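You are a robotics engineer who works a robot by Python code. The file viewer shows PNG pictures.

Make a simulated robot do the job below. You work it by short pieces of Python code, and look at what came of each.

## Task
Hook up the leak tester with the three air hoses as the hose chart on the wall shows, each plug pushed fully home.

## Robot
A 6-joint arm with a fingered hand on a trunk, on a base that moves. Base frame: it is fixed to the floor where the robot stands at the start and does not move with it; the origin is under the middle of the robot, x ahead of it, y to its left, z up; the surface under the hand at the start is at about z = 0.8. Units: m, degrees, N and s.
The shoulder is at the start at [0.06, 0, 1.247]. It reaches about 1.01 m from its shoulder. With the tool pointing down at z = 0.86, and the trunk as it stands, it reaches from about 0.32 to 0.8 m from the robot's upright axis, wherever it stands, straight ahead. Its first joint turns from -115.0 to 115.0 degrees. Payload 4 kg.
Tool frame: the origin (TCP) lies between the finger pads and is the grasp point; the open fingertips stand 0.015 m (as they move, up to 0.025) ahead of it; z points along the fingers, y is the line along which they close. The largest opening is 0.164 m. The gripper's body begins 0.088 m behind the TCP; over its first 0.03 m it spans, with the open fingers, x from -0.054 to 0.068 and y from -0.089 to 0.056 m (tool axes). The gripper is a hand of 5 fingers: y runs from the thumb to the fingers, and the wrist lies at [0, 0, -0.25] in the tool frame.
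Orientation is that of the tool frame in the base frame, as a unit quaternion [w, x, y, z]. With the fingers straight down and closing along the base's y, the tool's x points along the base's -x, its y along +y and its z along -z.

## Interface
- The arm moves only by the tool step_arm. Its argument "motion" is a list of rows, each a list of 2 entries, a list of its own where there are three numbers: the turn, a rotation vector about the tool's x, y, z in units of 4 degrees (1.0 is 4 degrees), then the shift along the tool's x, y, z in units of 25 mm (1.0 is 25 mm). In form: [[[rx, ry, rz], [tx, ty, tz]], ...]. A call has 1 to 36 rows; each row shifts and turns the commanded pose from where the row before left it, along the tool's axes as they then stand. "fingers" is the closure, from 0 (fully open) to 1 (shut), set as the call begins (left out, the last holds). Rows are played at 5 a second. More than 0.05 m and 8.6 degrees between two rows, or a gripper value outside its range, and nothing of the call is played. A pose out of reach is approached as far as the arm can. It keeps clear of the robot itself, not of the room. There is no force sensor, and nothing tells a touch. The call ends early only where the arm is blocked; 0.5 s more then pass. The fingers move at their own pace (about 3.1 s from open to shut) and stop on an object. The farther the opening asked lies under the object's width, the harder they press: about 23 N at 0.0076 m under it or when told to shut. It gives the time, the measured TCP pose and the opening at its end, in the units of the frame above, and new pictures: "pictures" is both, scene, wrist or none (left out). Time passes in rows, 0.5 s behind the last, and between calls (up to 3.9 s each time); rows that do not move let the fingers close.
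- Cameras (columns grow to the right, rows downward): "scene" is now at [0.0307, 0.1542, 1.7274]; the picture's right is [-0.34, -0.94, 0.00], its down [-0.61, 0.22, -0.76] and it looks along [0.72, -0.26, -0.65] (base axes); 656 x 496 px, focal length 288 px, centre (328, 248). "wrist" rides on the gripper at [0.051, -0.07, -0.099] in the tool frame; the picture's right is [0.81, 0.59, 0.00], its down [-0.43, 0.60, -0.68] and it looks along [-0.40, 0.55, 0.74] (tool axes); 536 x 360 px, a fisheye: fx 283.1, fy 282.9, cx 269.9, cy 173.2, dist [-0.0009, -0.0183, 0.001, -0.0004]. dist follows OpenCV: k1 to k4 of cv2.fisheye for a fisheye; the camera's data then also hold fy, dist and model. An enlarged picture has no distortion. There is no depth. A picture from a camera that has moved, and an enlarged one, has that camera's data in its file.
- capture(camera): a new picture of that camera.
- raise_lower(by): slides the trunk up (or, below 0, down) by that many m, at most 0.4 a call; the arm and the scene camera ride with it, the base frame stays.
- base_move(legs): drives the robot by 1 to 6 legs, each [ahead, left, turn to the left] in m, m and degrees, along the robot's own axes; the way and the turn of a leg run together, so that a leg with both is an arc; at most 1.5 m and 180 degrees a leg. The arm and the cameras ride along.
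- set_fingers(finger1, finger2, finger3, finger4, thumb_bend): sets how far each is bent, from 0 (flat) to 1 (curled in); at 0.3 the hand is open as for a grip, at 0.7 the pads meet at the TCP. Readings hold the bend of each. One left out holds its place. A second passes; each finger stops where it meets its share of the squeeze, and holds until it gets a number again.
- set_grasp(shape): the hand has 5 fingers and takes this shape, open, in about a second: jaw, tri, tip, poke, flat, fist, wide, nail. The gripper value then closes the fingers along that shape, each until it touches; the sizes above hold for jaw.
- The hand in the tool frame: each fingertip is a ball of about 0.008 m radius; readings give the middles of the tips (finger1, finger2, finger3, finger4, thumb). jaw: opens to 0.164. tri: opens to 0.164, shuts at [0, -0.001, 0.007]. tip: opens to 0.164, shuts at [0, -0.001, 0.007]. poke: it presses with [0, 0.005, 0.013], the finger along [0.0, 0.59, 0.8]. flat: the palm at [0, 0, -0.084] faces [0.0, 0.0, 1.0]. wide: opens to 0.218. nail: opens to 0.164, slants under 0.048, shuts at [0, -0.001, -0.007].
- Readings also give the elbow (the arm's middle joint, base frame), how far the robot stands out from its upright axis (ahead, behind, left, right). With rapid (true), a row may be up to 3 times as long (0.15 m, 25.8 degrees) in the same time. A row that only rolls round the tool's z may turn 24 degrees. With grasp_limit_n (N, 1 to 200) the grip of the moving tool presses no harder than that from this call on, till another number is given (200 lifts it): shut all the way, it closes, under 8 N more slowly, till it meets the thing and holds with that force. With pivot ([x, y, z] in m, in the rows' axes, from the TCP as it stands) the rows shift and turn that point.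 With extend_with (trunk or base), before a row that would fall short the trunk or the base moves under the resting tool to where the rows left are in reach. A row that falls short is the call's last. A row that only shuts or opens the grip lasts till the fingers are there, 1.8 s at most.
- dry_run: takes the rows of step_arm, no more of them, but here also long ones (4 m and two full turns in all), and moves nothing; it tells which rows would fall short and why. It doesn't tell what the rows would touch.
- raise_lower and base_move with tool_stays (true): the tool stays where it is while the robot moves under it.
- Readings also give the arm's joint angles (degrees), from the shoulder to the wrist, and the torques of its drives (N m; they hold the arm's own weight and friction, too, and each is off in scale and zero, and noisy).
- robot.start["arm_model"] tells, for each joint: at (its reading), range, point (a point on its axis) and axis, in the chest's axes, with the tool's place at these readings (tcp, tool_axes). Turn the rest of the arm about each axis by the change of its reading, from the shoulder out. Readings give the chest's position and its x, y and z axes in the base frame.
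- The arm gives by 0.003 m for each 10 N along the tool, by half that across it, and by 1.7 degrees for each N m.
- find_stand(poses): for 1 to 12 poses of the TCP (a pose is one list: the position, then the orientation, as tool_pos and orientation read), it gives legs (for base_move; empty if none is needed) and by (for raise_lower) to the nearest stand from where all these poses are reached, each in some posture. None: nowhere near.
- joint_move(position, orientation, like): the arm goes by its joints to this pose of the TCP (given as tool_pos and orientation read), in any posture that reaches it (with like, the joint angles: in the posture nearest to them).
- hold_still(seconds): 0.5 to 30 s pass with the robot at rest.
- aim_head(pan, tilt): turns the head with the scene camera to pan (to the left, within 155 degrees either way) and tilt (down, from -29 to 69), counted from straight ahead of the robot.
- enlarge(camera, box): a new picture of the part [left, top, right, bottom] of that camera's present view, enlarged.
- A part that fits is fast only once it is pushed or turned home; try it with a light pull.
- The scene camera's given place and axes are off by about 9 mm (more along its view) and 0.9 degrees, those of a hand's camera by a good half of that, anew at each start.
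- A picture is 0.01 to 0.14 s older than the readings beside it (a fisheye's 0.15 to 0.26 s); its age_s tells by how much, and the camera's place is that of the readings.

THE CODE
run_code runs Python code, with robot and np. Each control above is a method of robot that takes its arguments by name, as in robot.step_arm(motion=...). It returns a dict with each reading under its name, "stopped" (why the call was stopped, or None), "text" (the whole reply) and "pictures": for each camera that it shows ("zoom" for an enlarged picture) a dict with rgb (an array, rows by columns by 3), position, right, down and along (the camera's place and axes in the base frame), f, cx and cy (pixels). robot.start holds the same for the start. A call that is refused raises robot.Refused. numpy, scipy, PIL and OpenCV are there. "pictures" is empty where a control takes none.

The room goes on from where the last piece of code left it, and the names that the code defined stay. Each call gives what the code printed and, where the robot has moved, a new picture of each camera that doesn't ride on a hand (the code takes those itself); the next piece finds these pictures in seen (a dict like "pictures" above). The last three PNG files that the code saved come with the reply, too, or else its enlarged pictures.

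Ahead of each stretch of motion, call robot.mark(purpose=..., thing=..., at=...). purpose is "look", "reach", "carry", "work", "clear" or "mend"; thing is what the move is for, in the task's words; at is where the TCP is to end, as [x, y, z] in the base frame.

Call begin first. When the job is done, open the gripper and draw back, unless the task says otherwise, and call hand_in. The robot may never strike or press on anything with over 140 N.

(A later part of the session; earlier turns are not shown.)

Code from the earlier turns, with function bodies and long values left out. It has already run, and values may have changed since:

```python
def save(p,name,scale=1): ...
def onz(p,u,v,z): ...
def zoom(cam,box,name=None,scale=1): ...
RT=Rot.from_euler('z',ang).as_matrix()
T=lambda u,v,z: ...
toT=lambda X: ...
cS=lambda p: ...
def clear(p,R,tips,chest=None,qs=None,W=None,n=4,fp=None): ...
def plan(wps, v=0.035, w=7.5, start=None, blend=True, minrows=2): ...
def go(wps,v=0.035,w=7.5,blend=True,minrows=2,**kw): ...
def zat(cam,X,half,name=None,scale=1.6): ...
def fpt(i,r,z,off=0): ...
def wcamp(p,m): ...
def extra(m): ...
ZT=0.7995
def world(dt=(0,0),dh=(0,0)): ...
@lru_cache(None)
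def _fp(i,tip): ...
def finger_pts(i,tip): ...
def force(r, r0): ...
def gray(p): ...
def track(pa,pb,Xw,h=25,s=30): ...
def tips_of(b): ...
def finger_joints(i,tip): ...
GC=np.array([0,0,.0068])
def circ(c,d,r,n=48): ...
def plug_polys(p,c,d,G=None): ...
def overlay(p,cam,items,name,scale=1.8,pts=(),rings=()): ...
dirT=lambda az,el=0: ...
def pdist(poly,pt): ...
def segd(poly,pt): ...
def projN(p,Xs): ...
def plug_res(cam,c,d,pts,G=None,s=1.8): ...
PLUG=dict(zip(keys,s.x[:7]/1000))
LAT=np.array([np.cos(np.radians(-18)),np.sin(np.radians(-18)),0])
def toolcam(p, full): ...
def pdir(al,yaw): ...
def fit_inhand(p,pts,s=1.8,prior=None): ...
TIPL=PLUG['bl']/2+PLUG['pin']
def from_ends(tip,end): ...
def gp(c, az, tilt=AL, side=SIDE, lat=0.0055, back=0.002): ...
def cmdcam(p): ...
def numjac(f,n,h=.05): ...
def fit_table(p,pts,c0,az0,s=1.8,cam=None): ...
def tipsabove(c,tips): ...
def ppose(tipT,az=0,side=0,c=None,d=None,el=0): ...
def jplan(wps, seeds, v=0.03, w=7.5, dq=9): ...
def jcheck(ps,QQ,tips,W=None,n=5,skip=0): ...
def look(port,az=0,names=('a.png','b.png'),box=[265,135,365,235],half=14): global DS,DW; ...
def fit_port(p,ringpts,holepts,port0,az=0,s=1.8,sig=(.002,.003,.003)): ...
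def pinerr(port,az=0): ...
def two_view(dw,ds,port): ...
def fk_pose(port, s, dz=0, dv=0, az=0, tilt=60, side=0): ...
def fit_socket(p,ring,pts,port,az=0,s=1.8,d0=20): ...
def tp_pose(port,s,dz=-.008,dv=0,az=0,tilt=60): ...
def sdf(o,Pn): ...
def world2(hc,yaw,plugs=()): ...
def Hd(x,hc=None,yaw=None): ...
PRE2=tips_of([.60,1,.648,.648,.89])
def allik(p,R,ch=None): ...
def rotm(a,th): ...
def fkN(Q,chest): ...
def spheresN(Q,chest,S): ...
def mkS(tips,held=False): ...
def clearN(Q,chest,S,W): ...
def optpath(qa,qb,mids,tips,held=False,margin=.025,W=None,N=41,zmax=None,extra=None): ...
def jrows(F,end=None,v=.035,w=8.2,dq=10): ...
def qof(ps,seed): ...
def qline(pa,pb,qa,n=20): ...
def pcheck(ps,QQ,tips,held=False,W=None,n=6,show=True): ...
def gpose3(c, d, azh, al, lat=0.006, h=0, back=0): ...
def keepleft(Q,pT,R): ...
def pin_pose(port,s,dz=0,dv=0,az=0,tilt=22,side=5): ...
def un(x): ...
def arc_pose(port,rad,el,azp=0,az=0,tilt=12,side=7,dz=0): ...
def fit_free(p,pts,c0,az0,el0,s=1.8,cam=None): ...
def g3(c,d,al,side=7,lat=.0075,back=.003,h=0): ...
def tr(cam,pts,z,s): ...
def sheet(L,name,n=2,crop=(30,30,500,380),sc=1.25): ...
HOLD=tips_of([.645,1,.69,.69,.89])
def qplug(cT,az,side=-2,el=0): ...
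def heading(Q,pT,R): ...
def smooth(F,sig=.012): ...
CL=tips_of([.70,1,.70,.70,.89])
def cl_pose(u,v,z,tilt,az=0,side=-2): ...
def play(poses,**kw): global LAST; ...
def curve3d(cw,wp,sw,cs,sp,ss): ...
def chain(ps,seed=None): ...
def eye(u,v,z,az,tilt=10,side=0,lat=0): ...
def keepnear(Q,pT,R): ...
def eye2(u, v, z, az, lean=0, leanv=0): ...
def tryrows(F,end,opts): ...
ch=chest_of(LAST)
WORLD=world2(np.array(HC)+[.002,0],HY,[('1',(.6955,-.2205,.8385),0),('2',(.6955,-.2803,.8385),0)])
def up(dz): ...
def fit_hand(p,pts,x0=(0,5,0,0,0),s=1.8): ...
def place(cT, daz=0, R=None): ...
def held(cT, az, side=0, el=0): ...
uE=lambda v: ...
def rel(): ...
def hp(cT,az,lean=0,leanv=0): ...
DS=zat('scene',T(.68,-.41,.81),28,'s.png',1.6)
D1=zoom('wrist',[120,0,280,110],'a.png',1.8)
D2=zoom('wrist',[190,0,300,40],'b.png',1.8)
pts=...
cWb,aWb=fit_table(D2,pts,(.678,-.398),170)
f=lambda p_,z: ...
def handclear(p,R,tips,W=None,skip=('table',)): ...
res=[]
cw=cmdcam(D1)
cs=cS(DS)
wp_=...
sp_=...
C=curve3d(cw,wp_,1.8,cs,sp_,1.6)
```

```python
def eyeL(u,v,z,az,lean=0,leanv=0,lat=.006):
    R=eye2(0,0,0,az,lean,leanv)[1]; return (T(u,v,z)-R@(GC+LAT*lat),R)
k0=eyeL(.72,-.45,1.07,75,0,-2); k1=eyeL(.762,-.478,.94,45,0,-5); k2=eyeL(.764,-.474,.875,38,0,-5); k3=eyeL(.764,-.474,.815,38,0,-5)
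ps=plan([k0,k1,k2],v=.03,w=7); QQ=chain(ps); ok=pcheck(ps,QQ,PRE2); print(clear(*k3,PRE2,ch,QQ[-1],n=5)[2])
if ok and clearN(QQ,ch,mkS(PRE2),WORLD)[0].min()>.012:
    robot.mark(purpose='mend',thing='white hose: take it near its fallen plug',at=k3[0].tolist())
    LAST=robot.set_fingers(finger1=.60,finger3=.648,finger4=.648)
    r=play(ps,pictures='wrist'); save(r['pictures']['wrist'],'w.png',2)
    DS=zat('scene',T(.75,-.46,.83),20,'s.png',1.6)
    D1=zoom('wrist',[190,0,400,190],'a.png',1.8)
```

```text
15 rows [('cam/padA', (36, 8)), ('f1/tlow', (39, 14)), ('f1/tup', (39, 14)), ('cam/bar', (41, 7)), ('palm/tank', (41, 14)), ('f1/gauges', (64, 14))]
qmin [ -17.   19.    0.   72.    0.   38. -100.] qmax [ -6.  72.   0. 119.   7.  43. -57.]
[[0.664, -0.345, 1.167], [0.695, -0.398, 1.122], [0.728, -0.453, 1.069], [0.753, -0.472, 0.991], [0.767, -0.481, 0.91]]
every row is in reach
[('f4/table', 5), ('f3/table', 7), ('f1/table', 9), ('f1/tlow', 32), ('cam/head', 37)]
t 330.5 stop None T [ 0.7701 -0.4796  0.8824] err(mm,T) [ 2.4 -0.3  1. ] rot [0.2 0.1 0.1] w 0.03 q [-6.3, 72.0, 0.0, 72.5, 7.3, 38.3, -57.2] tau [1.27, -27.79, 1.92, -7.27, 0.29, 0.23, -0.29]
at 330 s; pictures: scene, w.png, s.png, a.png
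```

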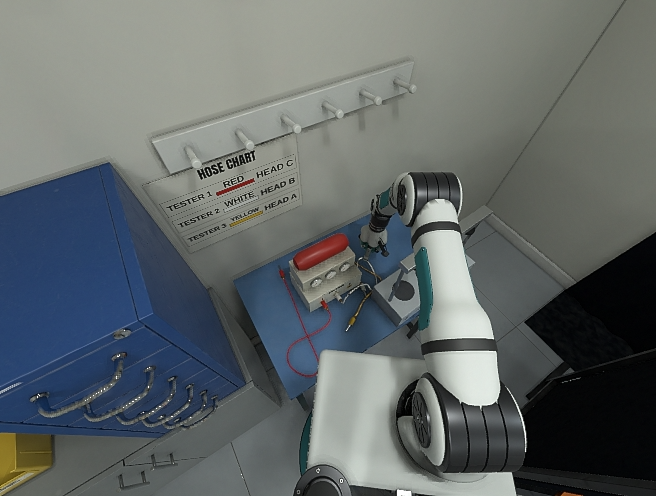

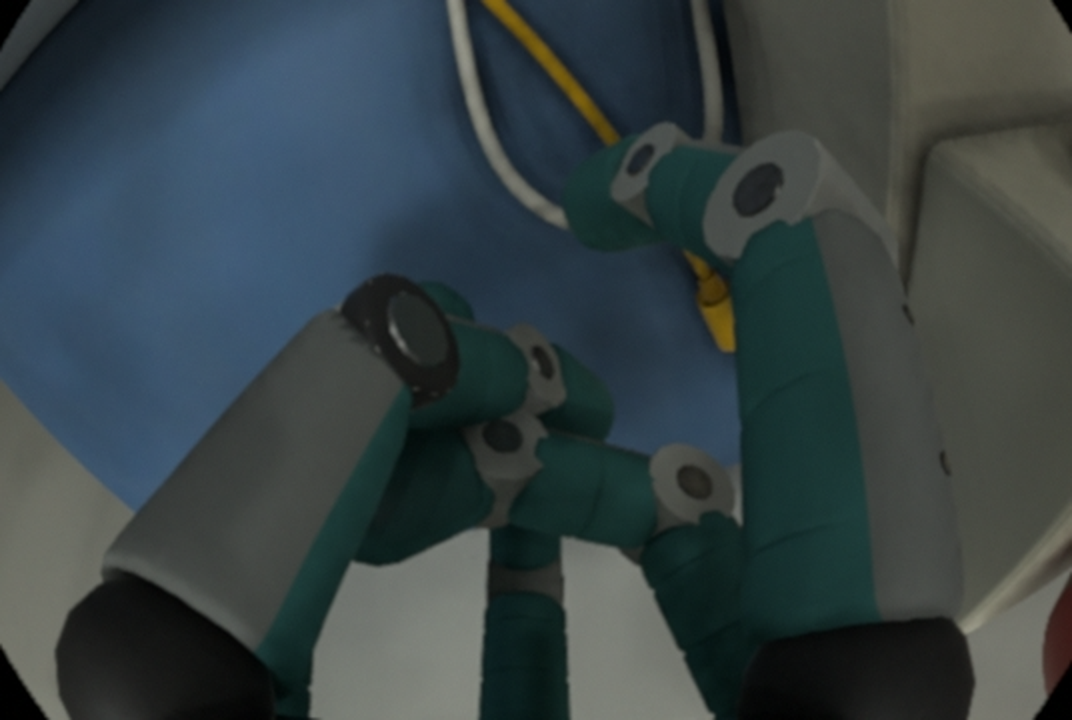

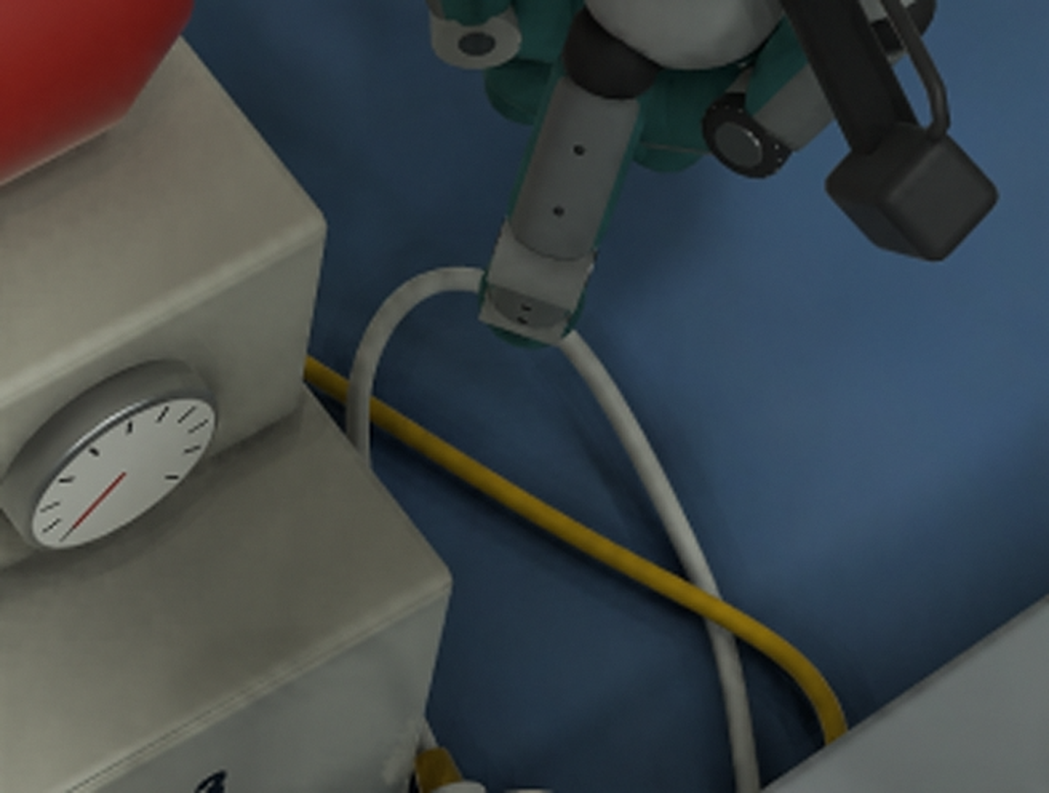

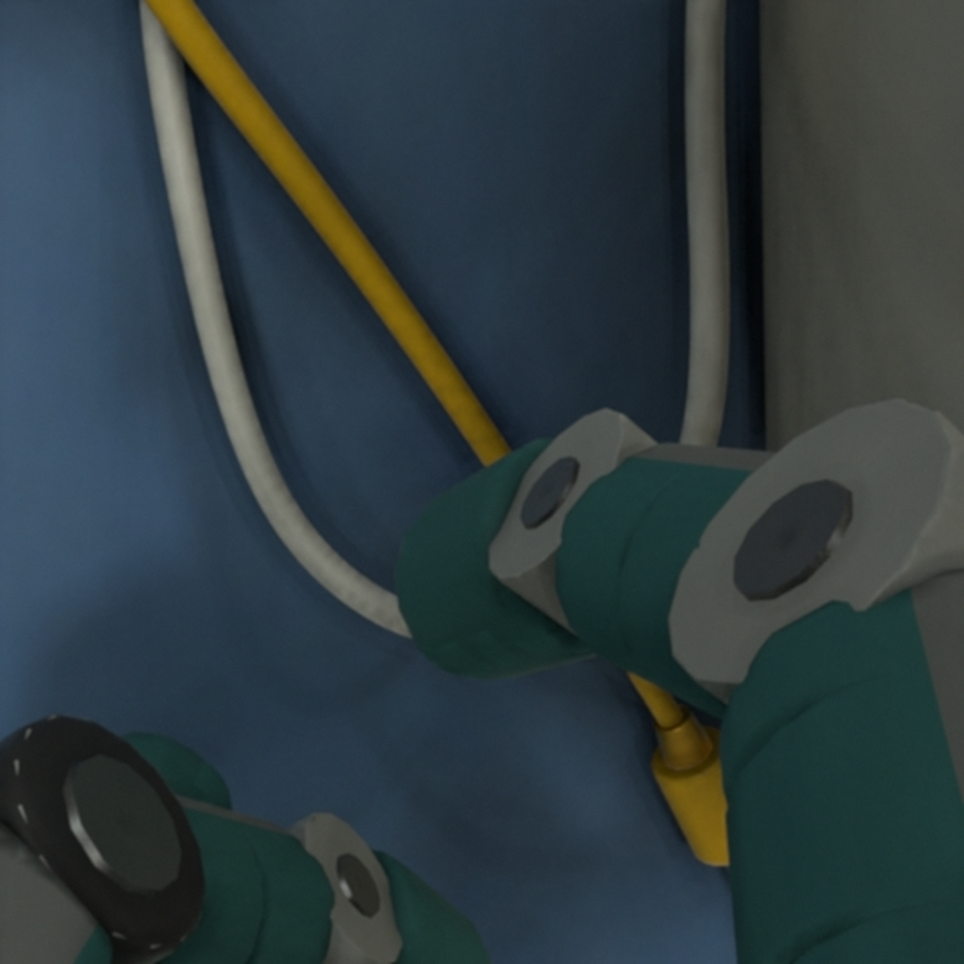

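```python
cw=cmdcam(D1); cs=cS(DS)
wp_=np.array([(168,100),(190,220),(215,330),(245,435),(285,520),(335,578),(395,616)],float)
sp_=np.array([(358,450),(362,385),(378,335),(405,297),(445,279),(480,280),(530,303),(575,350),(610,400),(650,470),(695,565),(722,650),(745,770)],float)
C=curve3d(cw,wp_,1.8,cs,sp_,1.6); print(C.round(4))
print('yellow',[toT(onz(cw,*((np.array(p_)+.5)/1.8-.5),ZT+.003))[:2].round(4).tolist() for p_ in [(200,50),(340,235),(490,450),(660,705)]])
print([toT(k3[0]+k3[1]@np.array(PRE2[i])).round(4) for i in(0,2,3)])
```

```text
[[ 0.7065 -0.4762  0.8043  0.0902]
 [ 0.7193 -0.4781  0.8088  0.1331]
 [ 0.7322 -0.4793  0.813   0.1419]
 [ 0.7457 -0.4798  0.8175  0.0348]
 [ 0.7571 -0.4777  0.8238  0.0633]
 [ 0.764  -0.4727  0.8325  0.0609]
 [ 0.7683 -0.4656  0.8406  0.0573]]
yellow [[0.7029, -0.4703], [0.7283, -0.4589], [0.7654, -0.4438], [0.8264, -0.4204]]
[array([ 0.7495, -0.4556,  0.8169]), array([ 0.7861, -0.484 ,  0.8144]), array([ 0.7684, -0.4978,  0.8132])]
at 330 s; pictures: none, as the robot has not moved
```

```python
k3=eyeL(.763,-.4735,.817,38,0,-5)
r=go([k3],v=.016)
LAST=robot.set_fingers(finger1=.715,finger3=.71,finger4=.71); print(LAST['bend'],LAST['fingertips'])
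D1=zoom('wrist',[205,85,365,245],'a.png',1.8); DS=zat('scene',T(.75,-.46,.83),20,'s.png',1.6)
```

```text
t 332.2 stop None T [ 0.7669 -0.4811  0.8237] err(mm,T) [ 0.2 -2.3  0.3] rot [0.2 0.1 0.1] w 0.0292 q [-6.3, 80.6, 0.0, 65.3, 7.5, 36.9, -57.6] tau [1.28, -28.29, 2.15, -7.15, 0.23, 0.16, -0.28]
[0.7, 1.0, 0.7, 0.7, 0.89] [[0.0077, -0.0029, 0.0055], [-0.014, -0.0167, -0.05], [-0.0041, 0.0081, 0.0066], [-0.0077, -0.0036, 0.0054], [0.0003, 0.0183, -0.0188]]
at 334 s; pictures: scene, a.png, s.png
```

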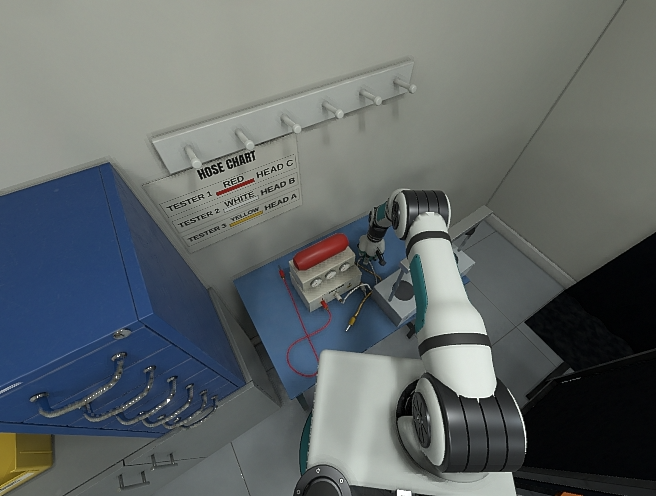

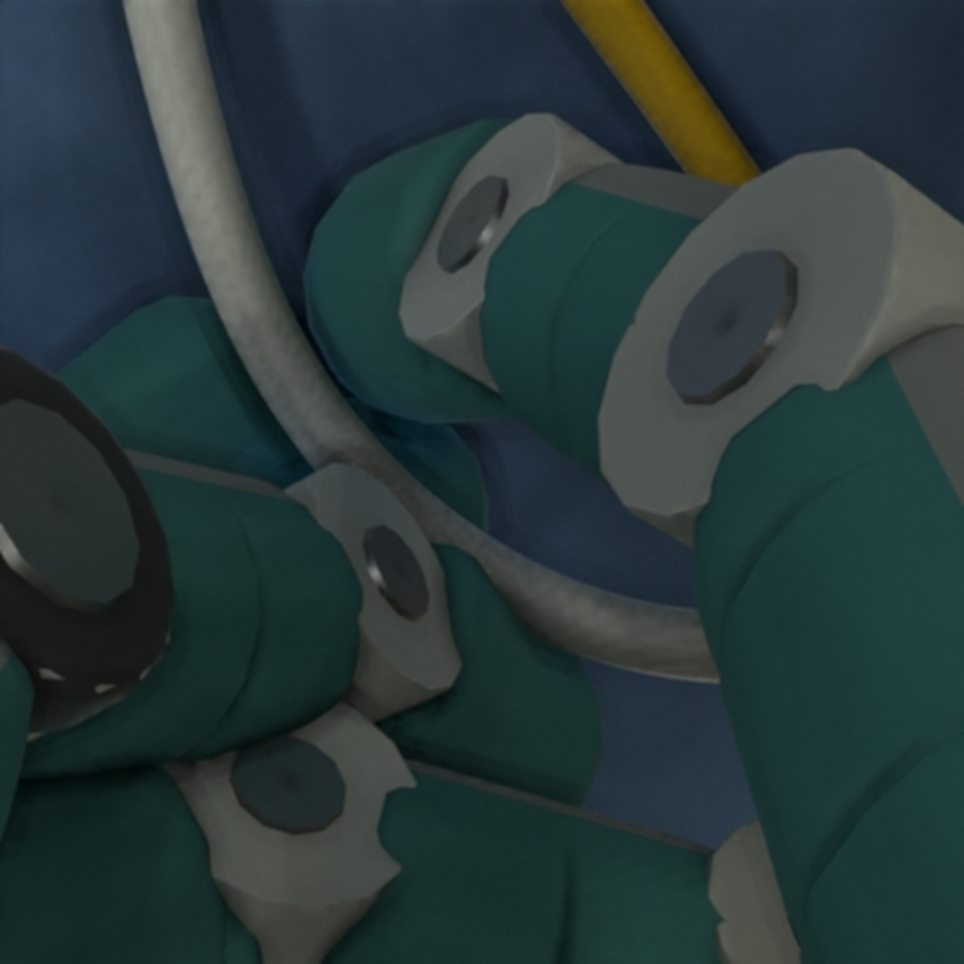

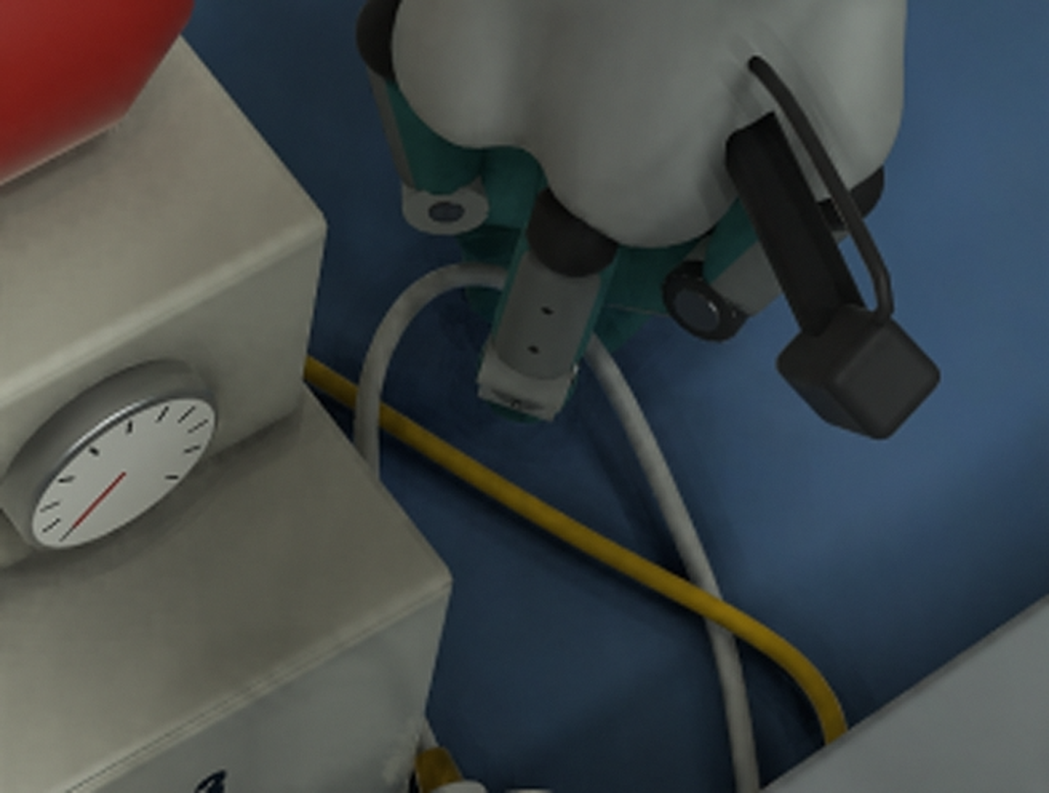

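```python
L=[eye2(.772,-.50,.87,40,0,-4),eye2(.755,-.51,.97,42,0,-2),eye2(.73,-.505,1.09,45,0,0)]
ps=plan(L,v=.02,w=6); QQ=chain(ps); ok=pcheck(ps,QQ,CL)
if ok:
    robot.mark(purpose='carry',thing='white hose, free end: lift it by the hose',at=T(.53,-.1,.9).tolist())
    r=play(ps,pictures='wrist'); save(r['pictures']['wrist'],'w.png',2); print(r['bend'])
    DS=zat('scene',T(.69,-.43,.92),55,'s.png',1.6)
```

```text
17 rows [('f4/table', (14, 0)), ('cam/padA', (40, 11)), ('cam/head', (42, 0)), ('palm/tup', (42, 0)), ('palm/tank', (44, 0)), ('cam/bar', (44, 12))]
qmin [ -6.  42.   0.  66.   0.  37. -61.] qmax [ -4.  80.   0.  92.   7.  46. -57.]
[[0.767, -0.481, 0.829], [0.771, -0.499, 0.876], [0.763, -0.506, 0.931], [0.753, -0.51, 0.986], [0.742, -0.507, 1.042], [0.731, -0.505, 1.091]]
every row is in reach
t 337.5 stop None T [ 0.7302 -0.5067  1.0959] err(mm,T) [ 0.2 -1.7 -0.9] rot [ 0.4 -0.2 -0.1] w 0.0181 q [-4.0, 42.5, 0.0, 91.7, 0.6, 45.8, -61.0] tau [1.11, -23.8, 2.01, -9.37, 0.13, 0.25, -0.24]
[0.7, 1.0, 0.7, 0.7, 0.89]
at 338 s; pictures: scene, w.png, s.png
```

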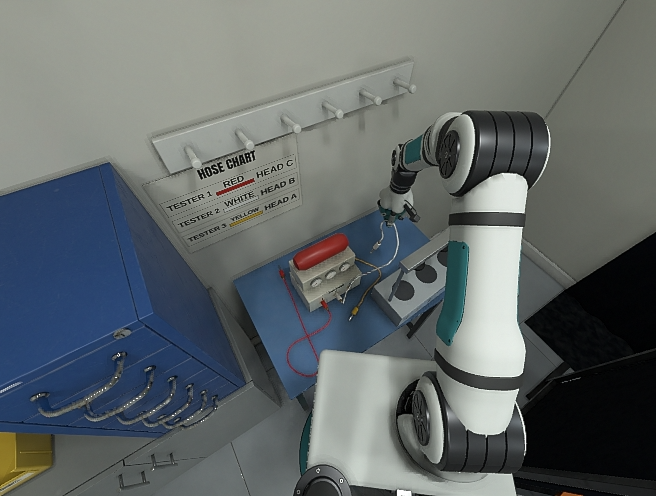

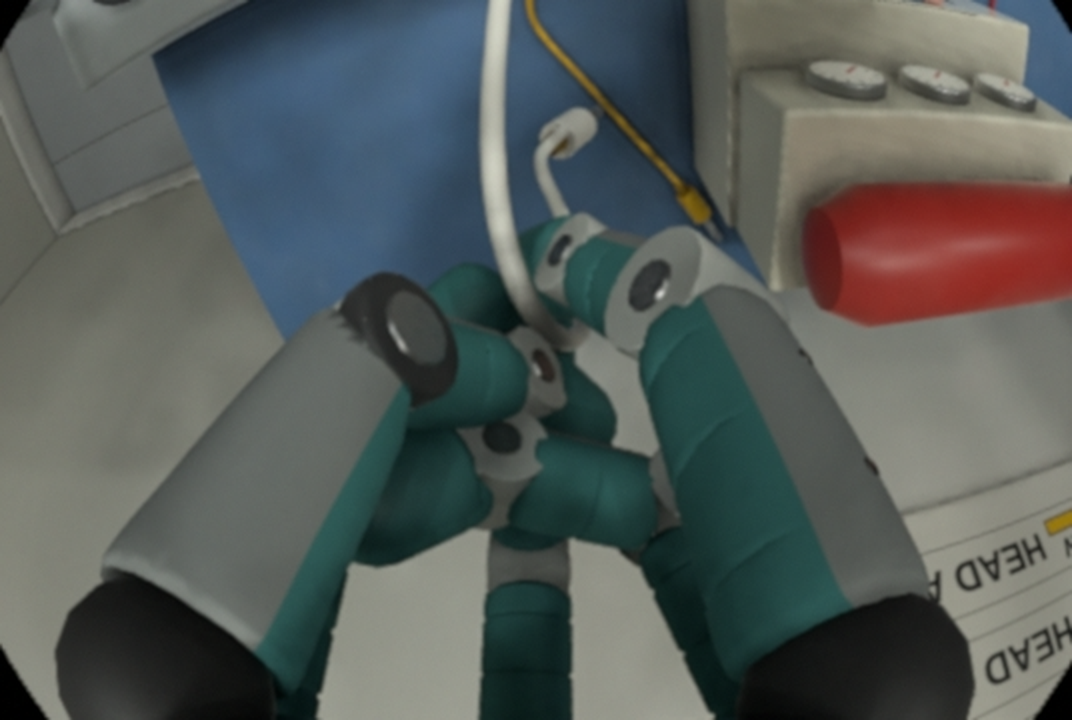

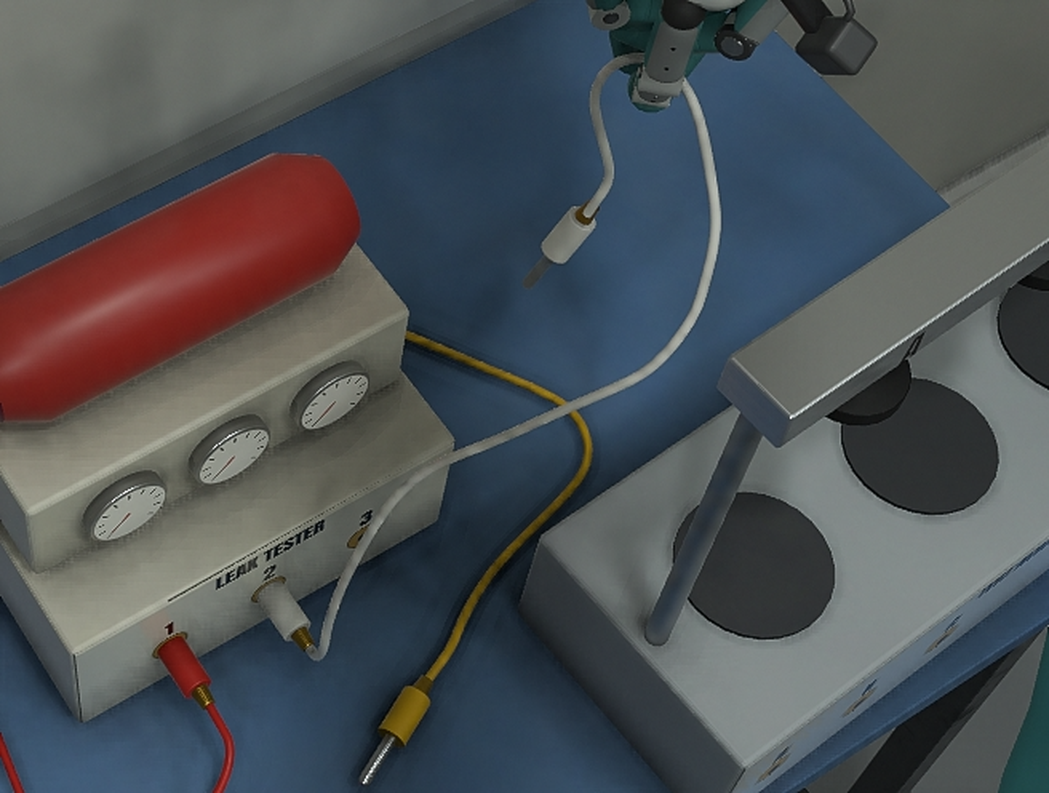

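```python
L=[eye2(.70,-.47,1.16,35),eye2(.64,-.34,1.21,-20),eye2(.575,-.21,1.16,-75),eye2(.545,-.17,1.05,-105)]
ps=plan(L,v=.024,w=7); QQ=chain(ps); ok=pcheck(ps,QQ,CL); print(QQ[::3].round(0))
if ok and clearN(QQ,ch,mkS(CL),WORLD)[0].min()>.02:
    r=play(ps,pictures='wrist'); save(r['pictures']['wrist'],'w.png',2); print(r['bend'])
    DS=zat('scene',T(.57,-.2,.9),70,'s.png',1.6)
```

```text
27 rows [('cam/bar', (72, 0)), ('cam/padA', (85, 0)), ('cam/postL', (108, 0)), ('f5/padB', (113, 0)), ('wrist/hooks', (119, 0)), ('f1/tank', (125, 0))]
qmin [-40.   4.   0.  93.  -0.  16. -60.] qmax [ -4.  41.   0. 145.   0.  49. 126.]
[[0.728, -0.502, 1.103], [0.705, -0.476, 1.155], [0.682, -0.432, 1.182], [0.66, -0.383, 1.2], [0.638, -0.335, 1.214], [0.614, -0.287, 1.196], [0.59, -0.239, 1.178], [0.568, -0.201, 1.142], [0.551, -0.178, 1.079]]
every row is in reach
[[ -4.  41.   0.  93.   0.  46. -60.]
 [ -5.  32.   0. 100.   0.  48. -51.]
 [ -8.  24.   0. 108.   0.  48. -30.]
 [-12.  17.   0. 116.   0.  48.  -6.]
 [-17.  10.   0. 123.   0.  48.  19.]
 [-22.   6.   0. 130.  -0.  43.  45.]
 [-29.   4.   0. 136.  -0.  39.  72.]
 [-35.   6.   0. 142.  -0.  32.  97.]
 [-39.  16.   0. 144.  -0.  20. 118.]]
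t 348.0 stop None T [ 0.5467 -0.1706  1.0558] err(mm,T) [ 1.7 -0.6 -1. ] rot [ 0.1  0.1 -0.1] w 0.0183 q [-39.9, 19.8, 0.0, 144.5, 0.4, 15.5, 125.0] tau [1.68, -13.59, 1.98, -4.47, 0.21, 0.13, -0.28]
[0.7, 1.0, 0.7, 0.7, 0.9]
at 349 s; pictures: scene, w.png, s.png
```

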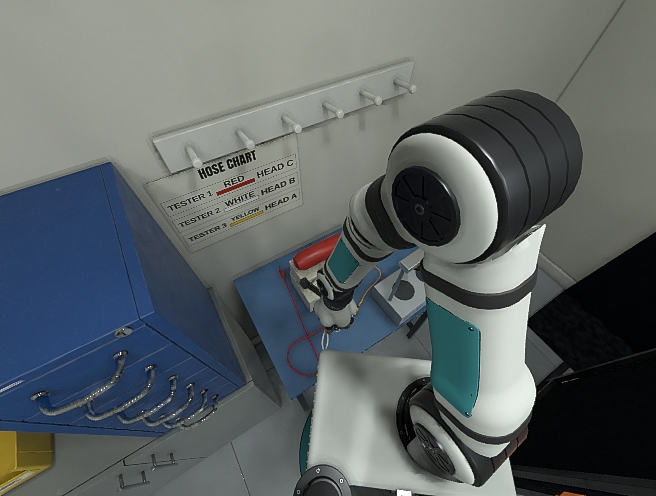

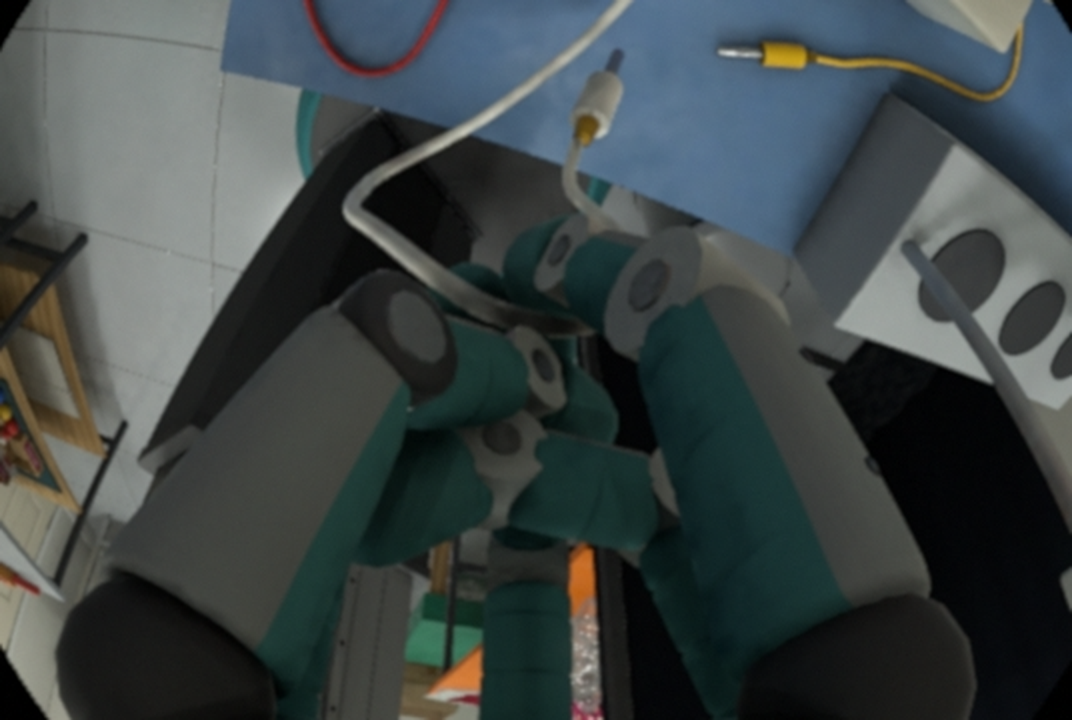

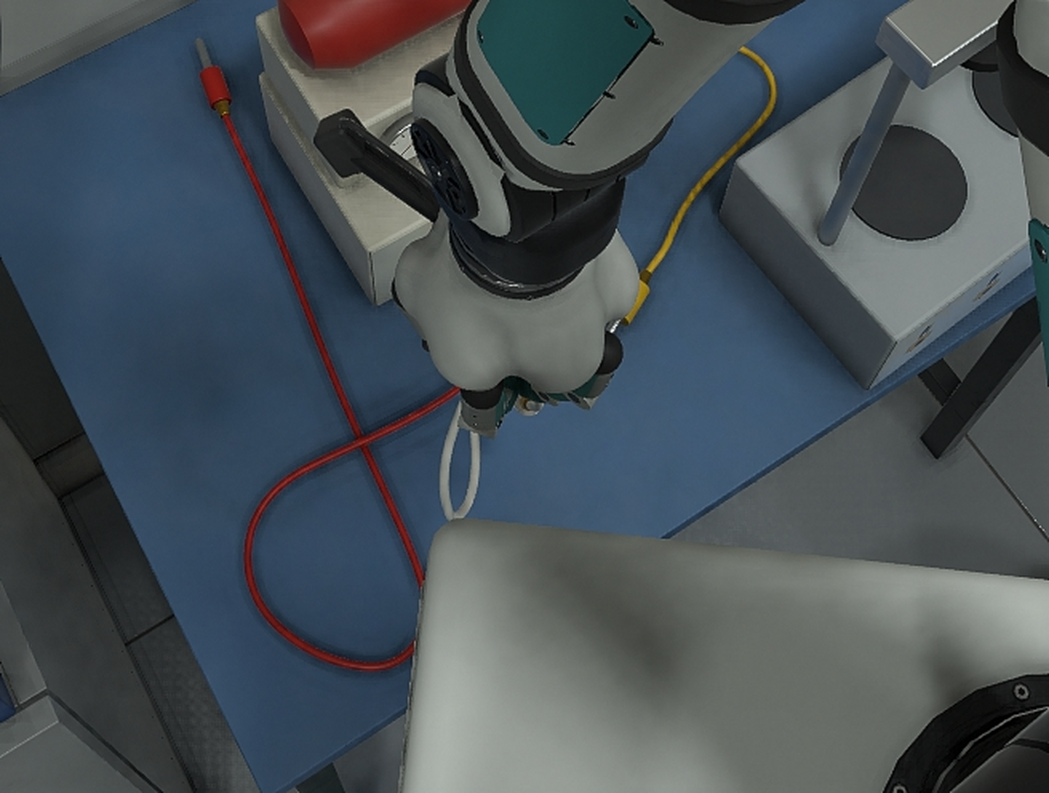

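```python
D1=zoom('wrist',[255,10,345,100],'a.png',1.8)
D2=zoom('wrist',[340,0,440,70],'b.png',1.8)
```

```text
at 349 s; pictures: a.png, b.png
```

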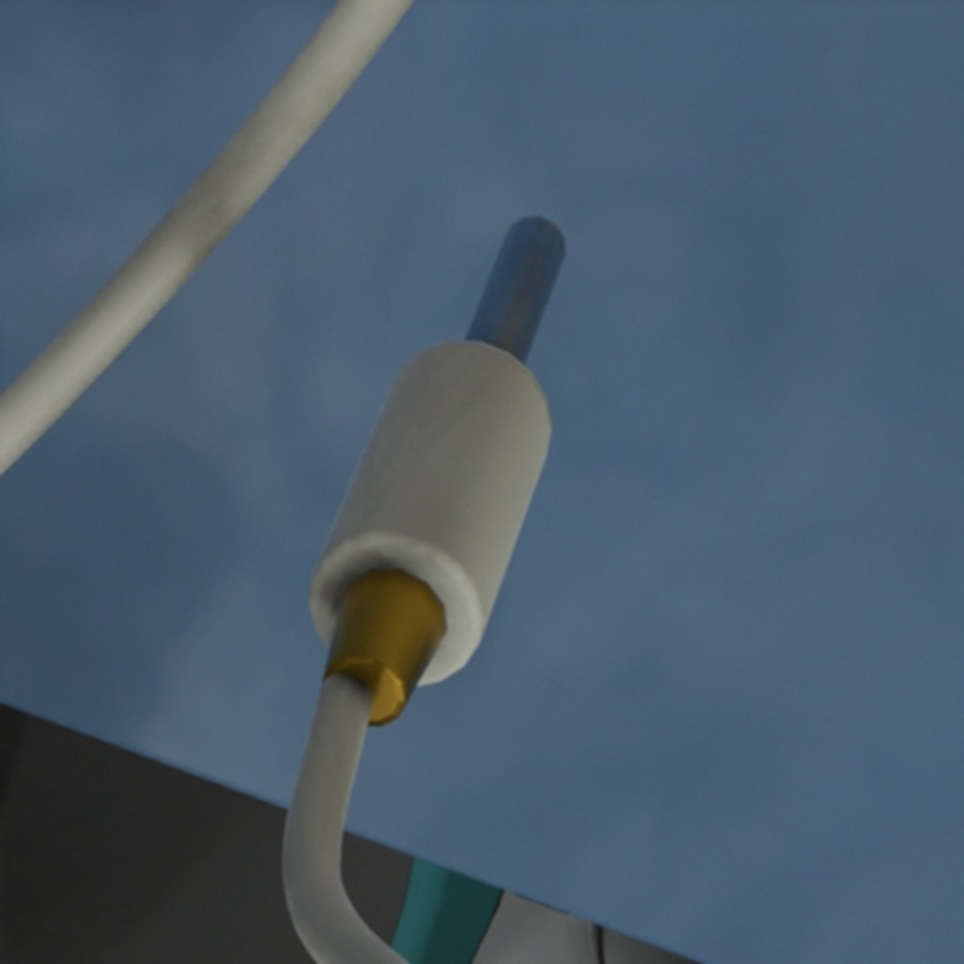

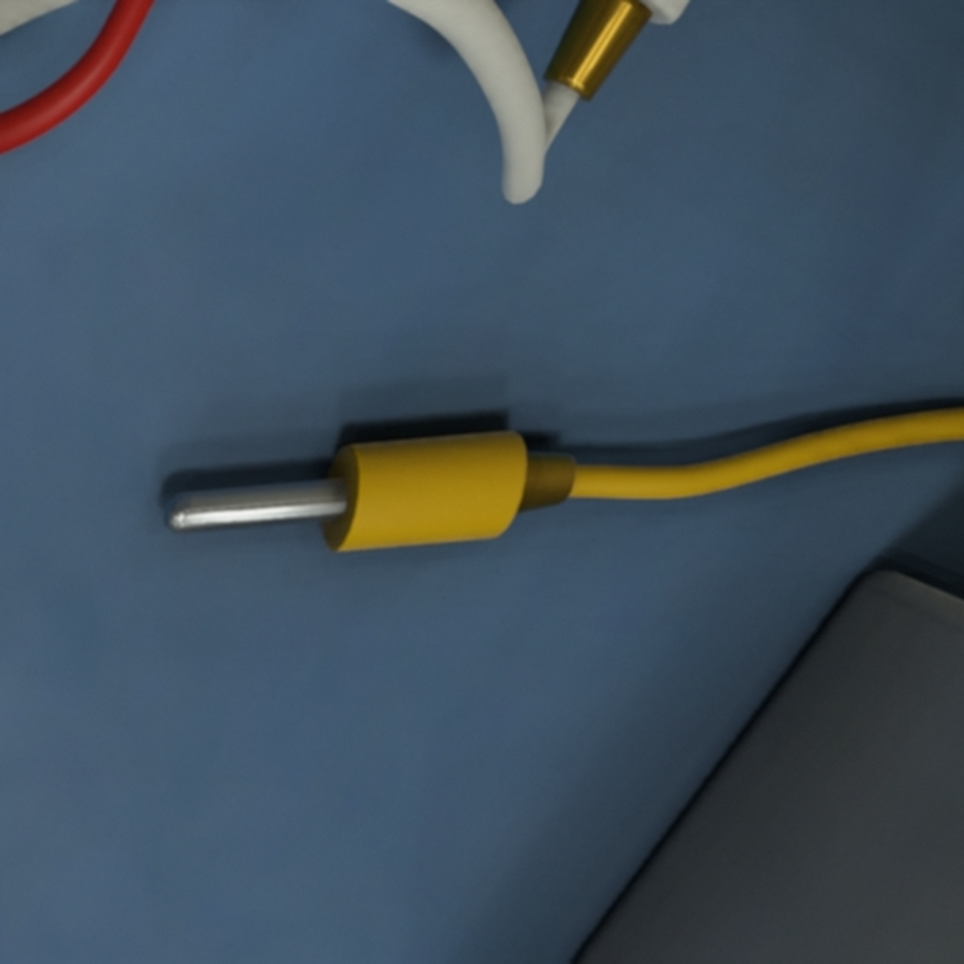

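```python
pts=dict(bar=[(400,378),(360,465),(315,575),(312,610),(440,344),(500,348),(545,400),(548,445),(520,535),(482,635),(450,677)],pin=[(470,335),(490,280),(510,232),(538,217),(565,248),(545,310),(527,358)],fer=[(338,620),(326,675),(430,660),(402,712),(380,724)])
cF,dF=fit_free(D1,pts,T(.55,-.2,.92),-30,-60); print(toT(cF),toT(dF),'tip',toT(cF+dF*TIPL),'tail',toT(cF-dF*.024))
overlay(D1,cmdcam(D1),[(cF,dF)],'a.png')
pts=dict(bar=[(352,445),(430,438),(512,432),(338,550),(420,544),(497,537),(324,525),(526,470)],pin=[(190,493),(260,486),(330,479),(190,529),(260,523),(330,517),(167,513)],fer=[(535,452),(568,455),(530,508),(565,500),(576,477)])
cY2,aY2=fit_table(D2,pts,(.56,-.33),125)
cw=cmdcam(D2); print([toT(onz(cw,*((np.array(p_)+.5)/1.8-.5),ZT+.003))[:2].round(4).tolist() for p_ in [(680,482),(800,450),(950,425)]], toT(onz(cw,*((np.array((885,562))+.5)/1.8-.5),ZT)))
```

```text
du,dv,dz,az,el [  9.5   7.1   6.8 -23.1 -64.8] sd [0.4 0.3 1.5 0.6 0.4] maxres 1.8
[ 0.5595 -0.1929  0.9268] [ 0.391  -0.1669 -0.9051] tip [ 0.5765 -0.2002  0.8874] tail [ 0.5501 -0.1889  0.9486]
table fit [ 610.7 -313.2  115.5] maxres 1.0
[[0.6279, -0.3565], [0.6391, -0.3722], [0.6512, -0.3932]] [ 0.6318 -0.403   0.7995]
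at 349 s; pictures: a.png
```

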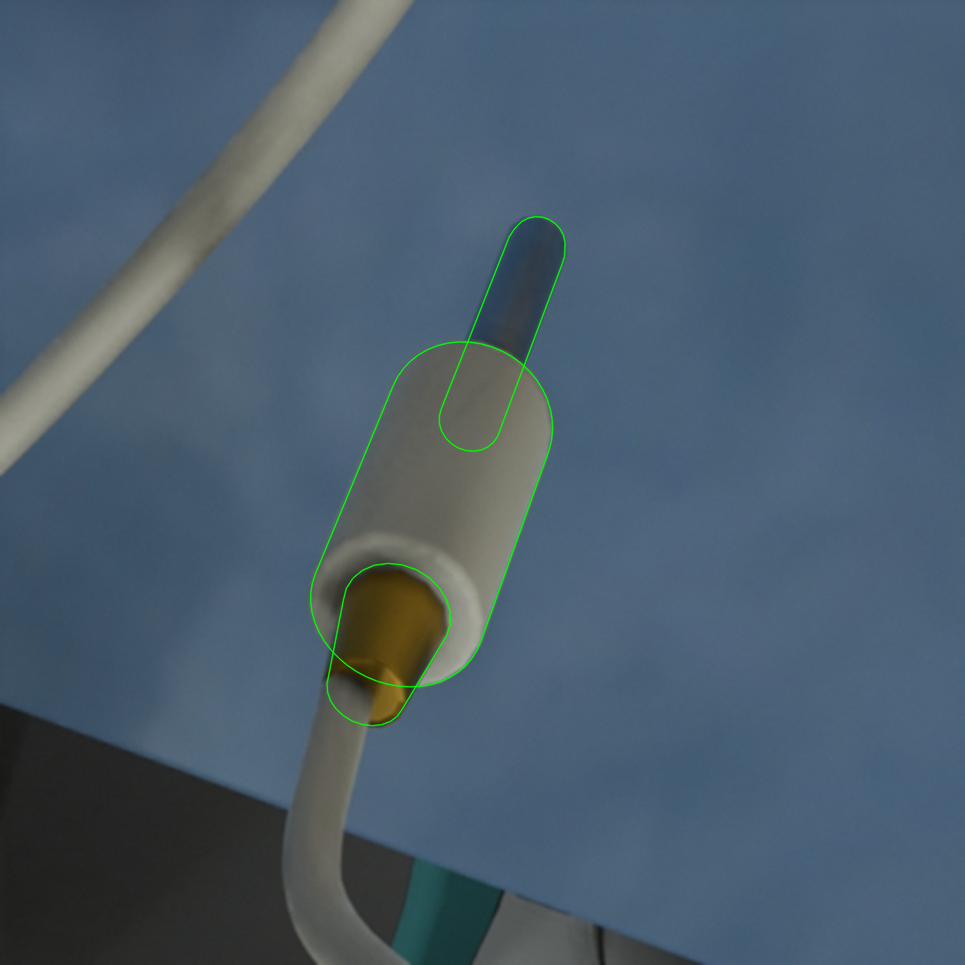

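```python
tip=np.array([.552,-.195]); dirn=np.array([np.cos(np.radians(100)),np.sin(np.radians(100))])
L=[eye2(.524,-.163,.965,-110)]+[eye2(*(tip+dirn*.168*np.cos(np.radians(a_))+np.array([-.012,0])*np.sin(np.radians(a_))),ZT+.003+.163*np.sin(np.radians(a_)),-110) for a_ in (65,50,35,22,12)]
ps=plan(L,v=.016,w=7); QQ=chain(ps); ok=pcheck(ps,QQ,CL); print(QQ[::3].round(0))
if ok and clearN(QQ,ch,mkS(CL),WORLD)[0].min()>.015:
    robot.mark(purpose='carry',thing='white hose, free plug: lay it at the front left',at=L[-1][0].tolist())
    r=play(ps,pictures='wrist'); save(r['pictures']['wrist'],'w.png',2); print(r['bend'])
    DS=zat('scene',T(.58,-.17,.82),60,'s.png',1.6)
```

```text
Traceback (most recent call last):
  File "code226", line 3, in <module>
    ps=plan(L,v=.016,w=7); QQ=chain(ps); ok=pcheck(ps,QQ,CL); print(QQ[::3].round(0))
                              ~~~~~^^^^
  File "code184", line 3, in chain
    for p_ in ps: qs=qof(p_,qs); QQ.append(qs)
                     ~~~^^^^^^^
  File "code91", line 53, in qof
    q,e=ik(*ps,chest_of(LAST),seed); assert e<2e-4,(e,q); return q
                                            ^^^^^^
AssertionError: (np.float64(0.00024976380779150585), array([-43.0637,  37.4123,   0.    , 142.5167,  14.3668,   0.0601,
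       118.9989]))
at 349 s; pictures: none, as the robot has not moved
```

```python
L=[eye2(.524,-.163,.965,-110,7)]+[eye2(*(tip+dirn*.168*np.cos(np.radians(a_))+np.array([-.012,0])*np.sin(np.radians(a_))),ZT+.003+.163*np.sin(np.radians(a_)),-110,ln) for a_,ln in ((65,8),(50,9),(35,10),(22,11),(12,12))]
ps=plan(L,v=.016,w=7); QQ=chain(ps); ok=pcheck(ps,QQ,CL); print(QQ[::3].round(0))
if ok and clearN(QQ,ch,mkS(CL),WORLD)[0].min()>.015:
    robot.mark(purpose='carry',thing='white hose, free plug: lay it at the front left',at=L[-1][0].tolist())
    r=play(ps,pictures='wrist'); save(r['pictures']['wrist'],'w.png',2); print(r['bend'])
    DS=zat('scene',T(.58,-.17,.82),60,'s.png',1.6)
```

```text
20 rows [('f1/table', (27, 19)), ('elbow/cab', (89, 19)), ('cam/tank', (132, 6)), ('cam/tup', (138, 7)), ('cam/gauges', (153, 6)), ('f1/tlow', (156, 9))]
qmin [-62.  21.   0. 118.   0.  11. 126.] qmax [-40.  63.   0. 144.  26.  15. 131.]
[[0.544, -0.17, 1.052], [0.534, -0.166, 1.011], [0.526, -0.157, 0.97], [0.529, -0.115, 0.951], [0.524, -0.078, 0.923], [0.522, -0.05, 0.886], [0.522, -0.035, 0.848]]
every row is in reach
[[-40.  21.   0. 144.   0.  15. 126.]
 [-41.  30.   0. 141.   1.  12. 128.]
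 [-43.  39.   0. 138.   3.  11. 129.]
 [-50.  43.   0. 134.   9.  11. 131.]
 [-56.  48.   0. 130.  16.  11. 130.]
 [-60.  55.   0. 124.  22.  11. 128.]
 [-62.  62.   0. 118.  26.  11. 126.]]
t 353.6 stop None T [ 0.5237 -0.0347  0.8416] err(mm,T) [ 1.3 -1.5 -1.4] rot [-0.  -0.   0.1] w 0.0177 q [-61.7, 63.0, 0.0, 118.0, 26.0, 11.0, 125.9] tau [1.68, -20.92, 1.99, -1.16, 0.22, 0.31, -0.29]
[0.7, 1.0, 0.7, 0.7, 0.88]
at 354 s; pictures: scene, w.png, s.png
```

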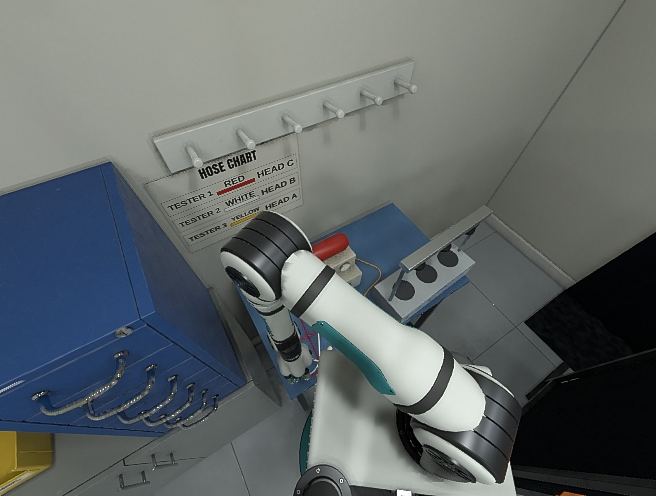

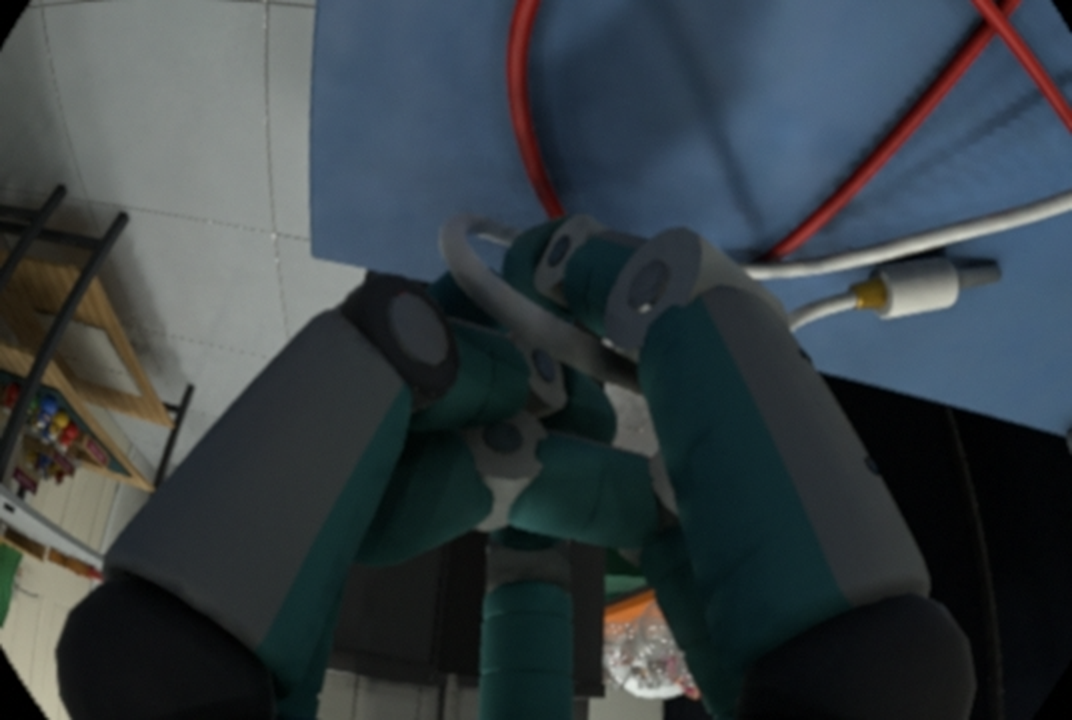

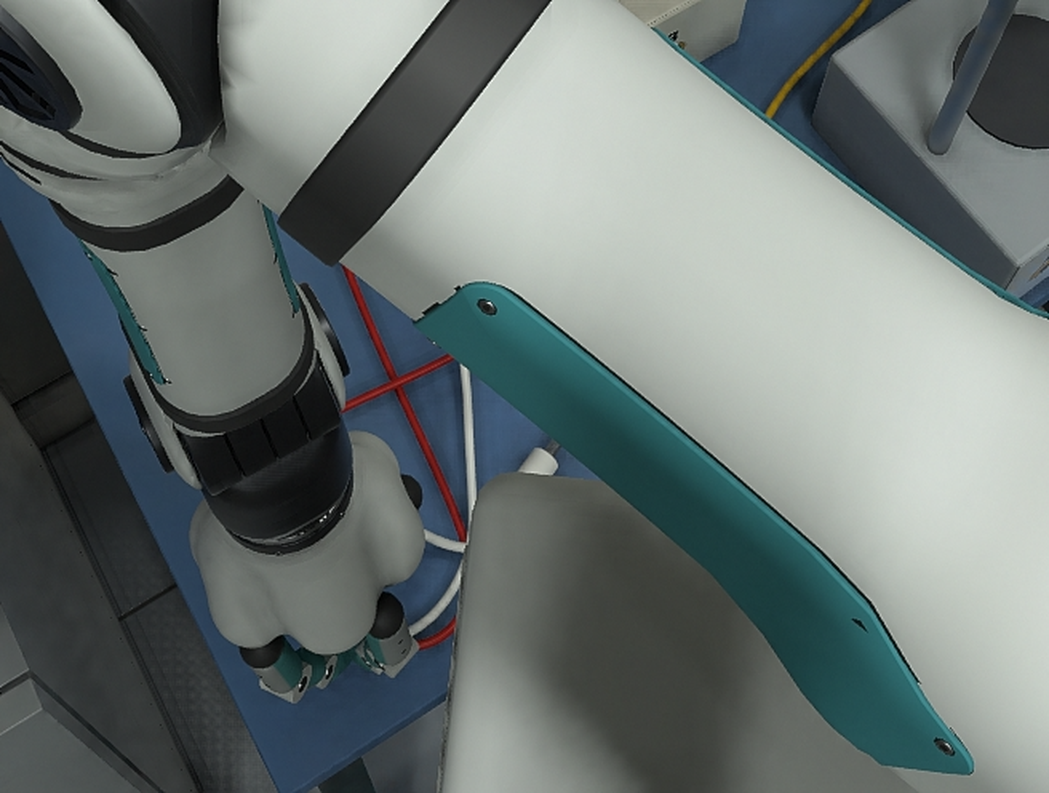

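```python
gY=gp((*cY2,ZT+.0088),aY2,tilt=3.5,side=0,lat=.007,back=.0)
gYu=(gY[0]+np.array([0,0,.05]),gY[1])
print(allik(*gY),allik(*gYu))
print(clear(*gY,PRE2,n=6)[2])
for c_,az,sd,tl in [((.54,-.32,.812),122,0,3.5),((.55,-.32,.815),70,-3,3.5),((.585,-.335,.82),15,-6,3.5),((.63,-.3405,.8385),0,-8,3.5),((.655,-.3405,.8385),0,-8,3.5),((.668,-.3405,.8385),0,-8,9)]:
    g=gp(c_,az,tilt=tl,side=sd,lat=.007,back=0); s_=allik(*g); print(c_,s_,clear(*g,HOLD,ch,s_[0],n=4)[2])
```

```text
[array([ -17.,   68.,    0.,  108., -159.,   -7.,   41.]), array([ -17.,   68.,    0.,  108.,   21.,    7., -139.])] [array([ -17.,   60.,    0.,  114.,   16.,    9., -134.])]
[('cam/postL', -6), ('f4/table', 0), ('f1/table', 1), ('f3/table', 1), ('cam/head', 9), ('f3/plug2', 11)]
(0.54, -0.32, 0.812) [array([-12.,  66.,   0., 118., -54.,  -2., -76.]), array([-12.,  66.,   0., 118., 126.,   2., 105.])] [('f4/table', 4), ('f1/table', 5), ('f3/table', 5), ('cam/head', 12)]
(0.55, -0.32, 0.815) [array([-11.,  66.,   0., 120., -25.,  -9., -55.]), array([-11.,  66.,   0., 120., 155.,   9., 125.])] [('f1/table', 7), ('f4/table', 8), ('f3/table', 9), ('fore/bar', 28)]
(0.585, -0.335, 0.82) [array([-14.,  65.,   0., 118.,  14., -10., -34.])] [('f1/table', 11), ('f4/table', 14), ('f3/table', 14), ('f4/head', 20)]
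(0.63, -0.3405, 0.8385) [array([-18.,  63.,   0., 114.,  68.,  -7., -70.]), array([ -18.,   63.,    0.,  114., -112.,    7.,  110.])] [('f4/head', 20), ('f3/head', 25), ('f1/table', 29), ('f1/plug2', 31)]
(0.655, -0.3405, 0.8385) [array([-19.,  64.,   0., 110.,  97.,  -6., -98.]), array([-19.,  64.,   0., 110., -83.,   6.,  82.])] [('f2/tlow', 10), ('f3/tlow', 13), ('f1/plug2', 16), ('f4/head', 19)]
(0.668, -0.3405, 0.8385) [array([-19.,  64.,   0., 111.,  37.,  -7., -38.]), array([ -19.,   64.,    0.,  111., -143.,    8.,  142.])] [('f2/tlow', 4), ('f3/tlow', 5), ('f1/plug2', 13), ('f5/tlow', 14)]
at 354 s; pictures: none, as the robot has not moved
```

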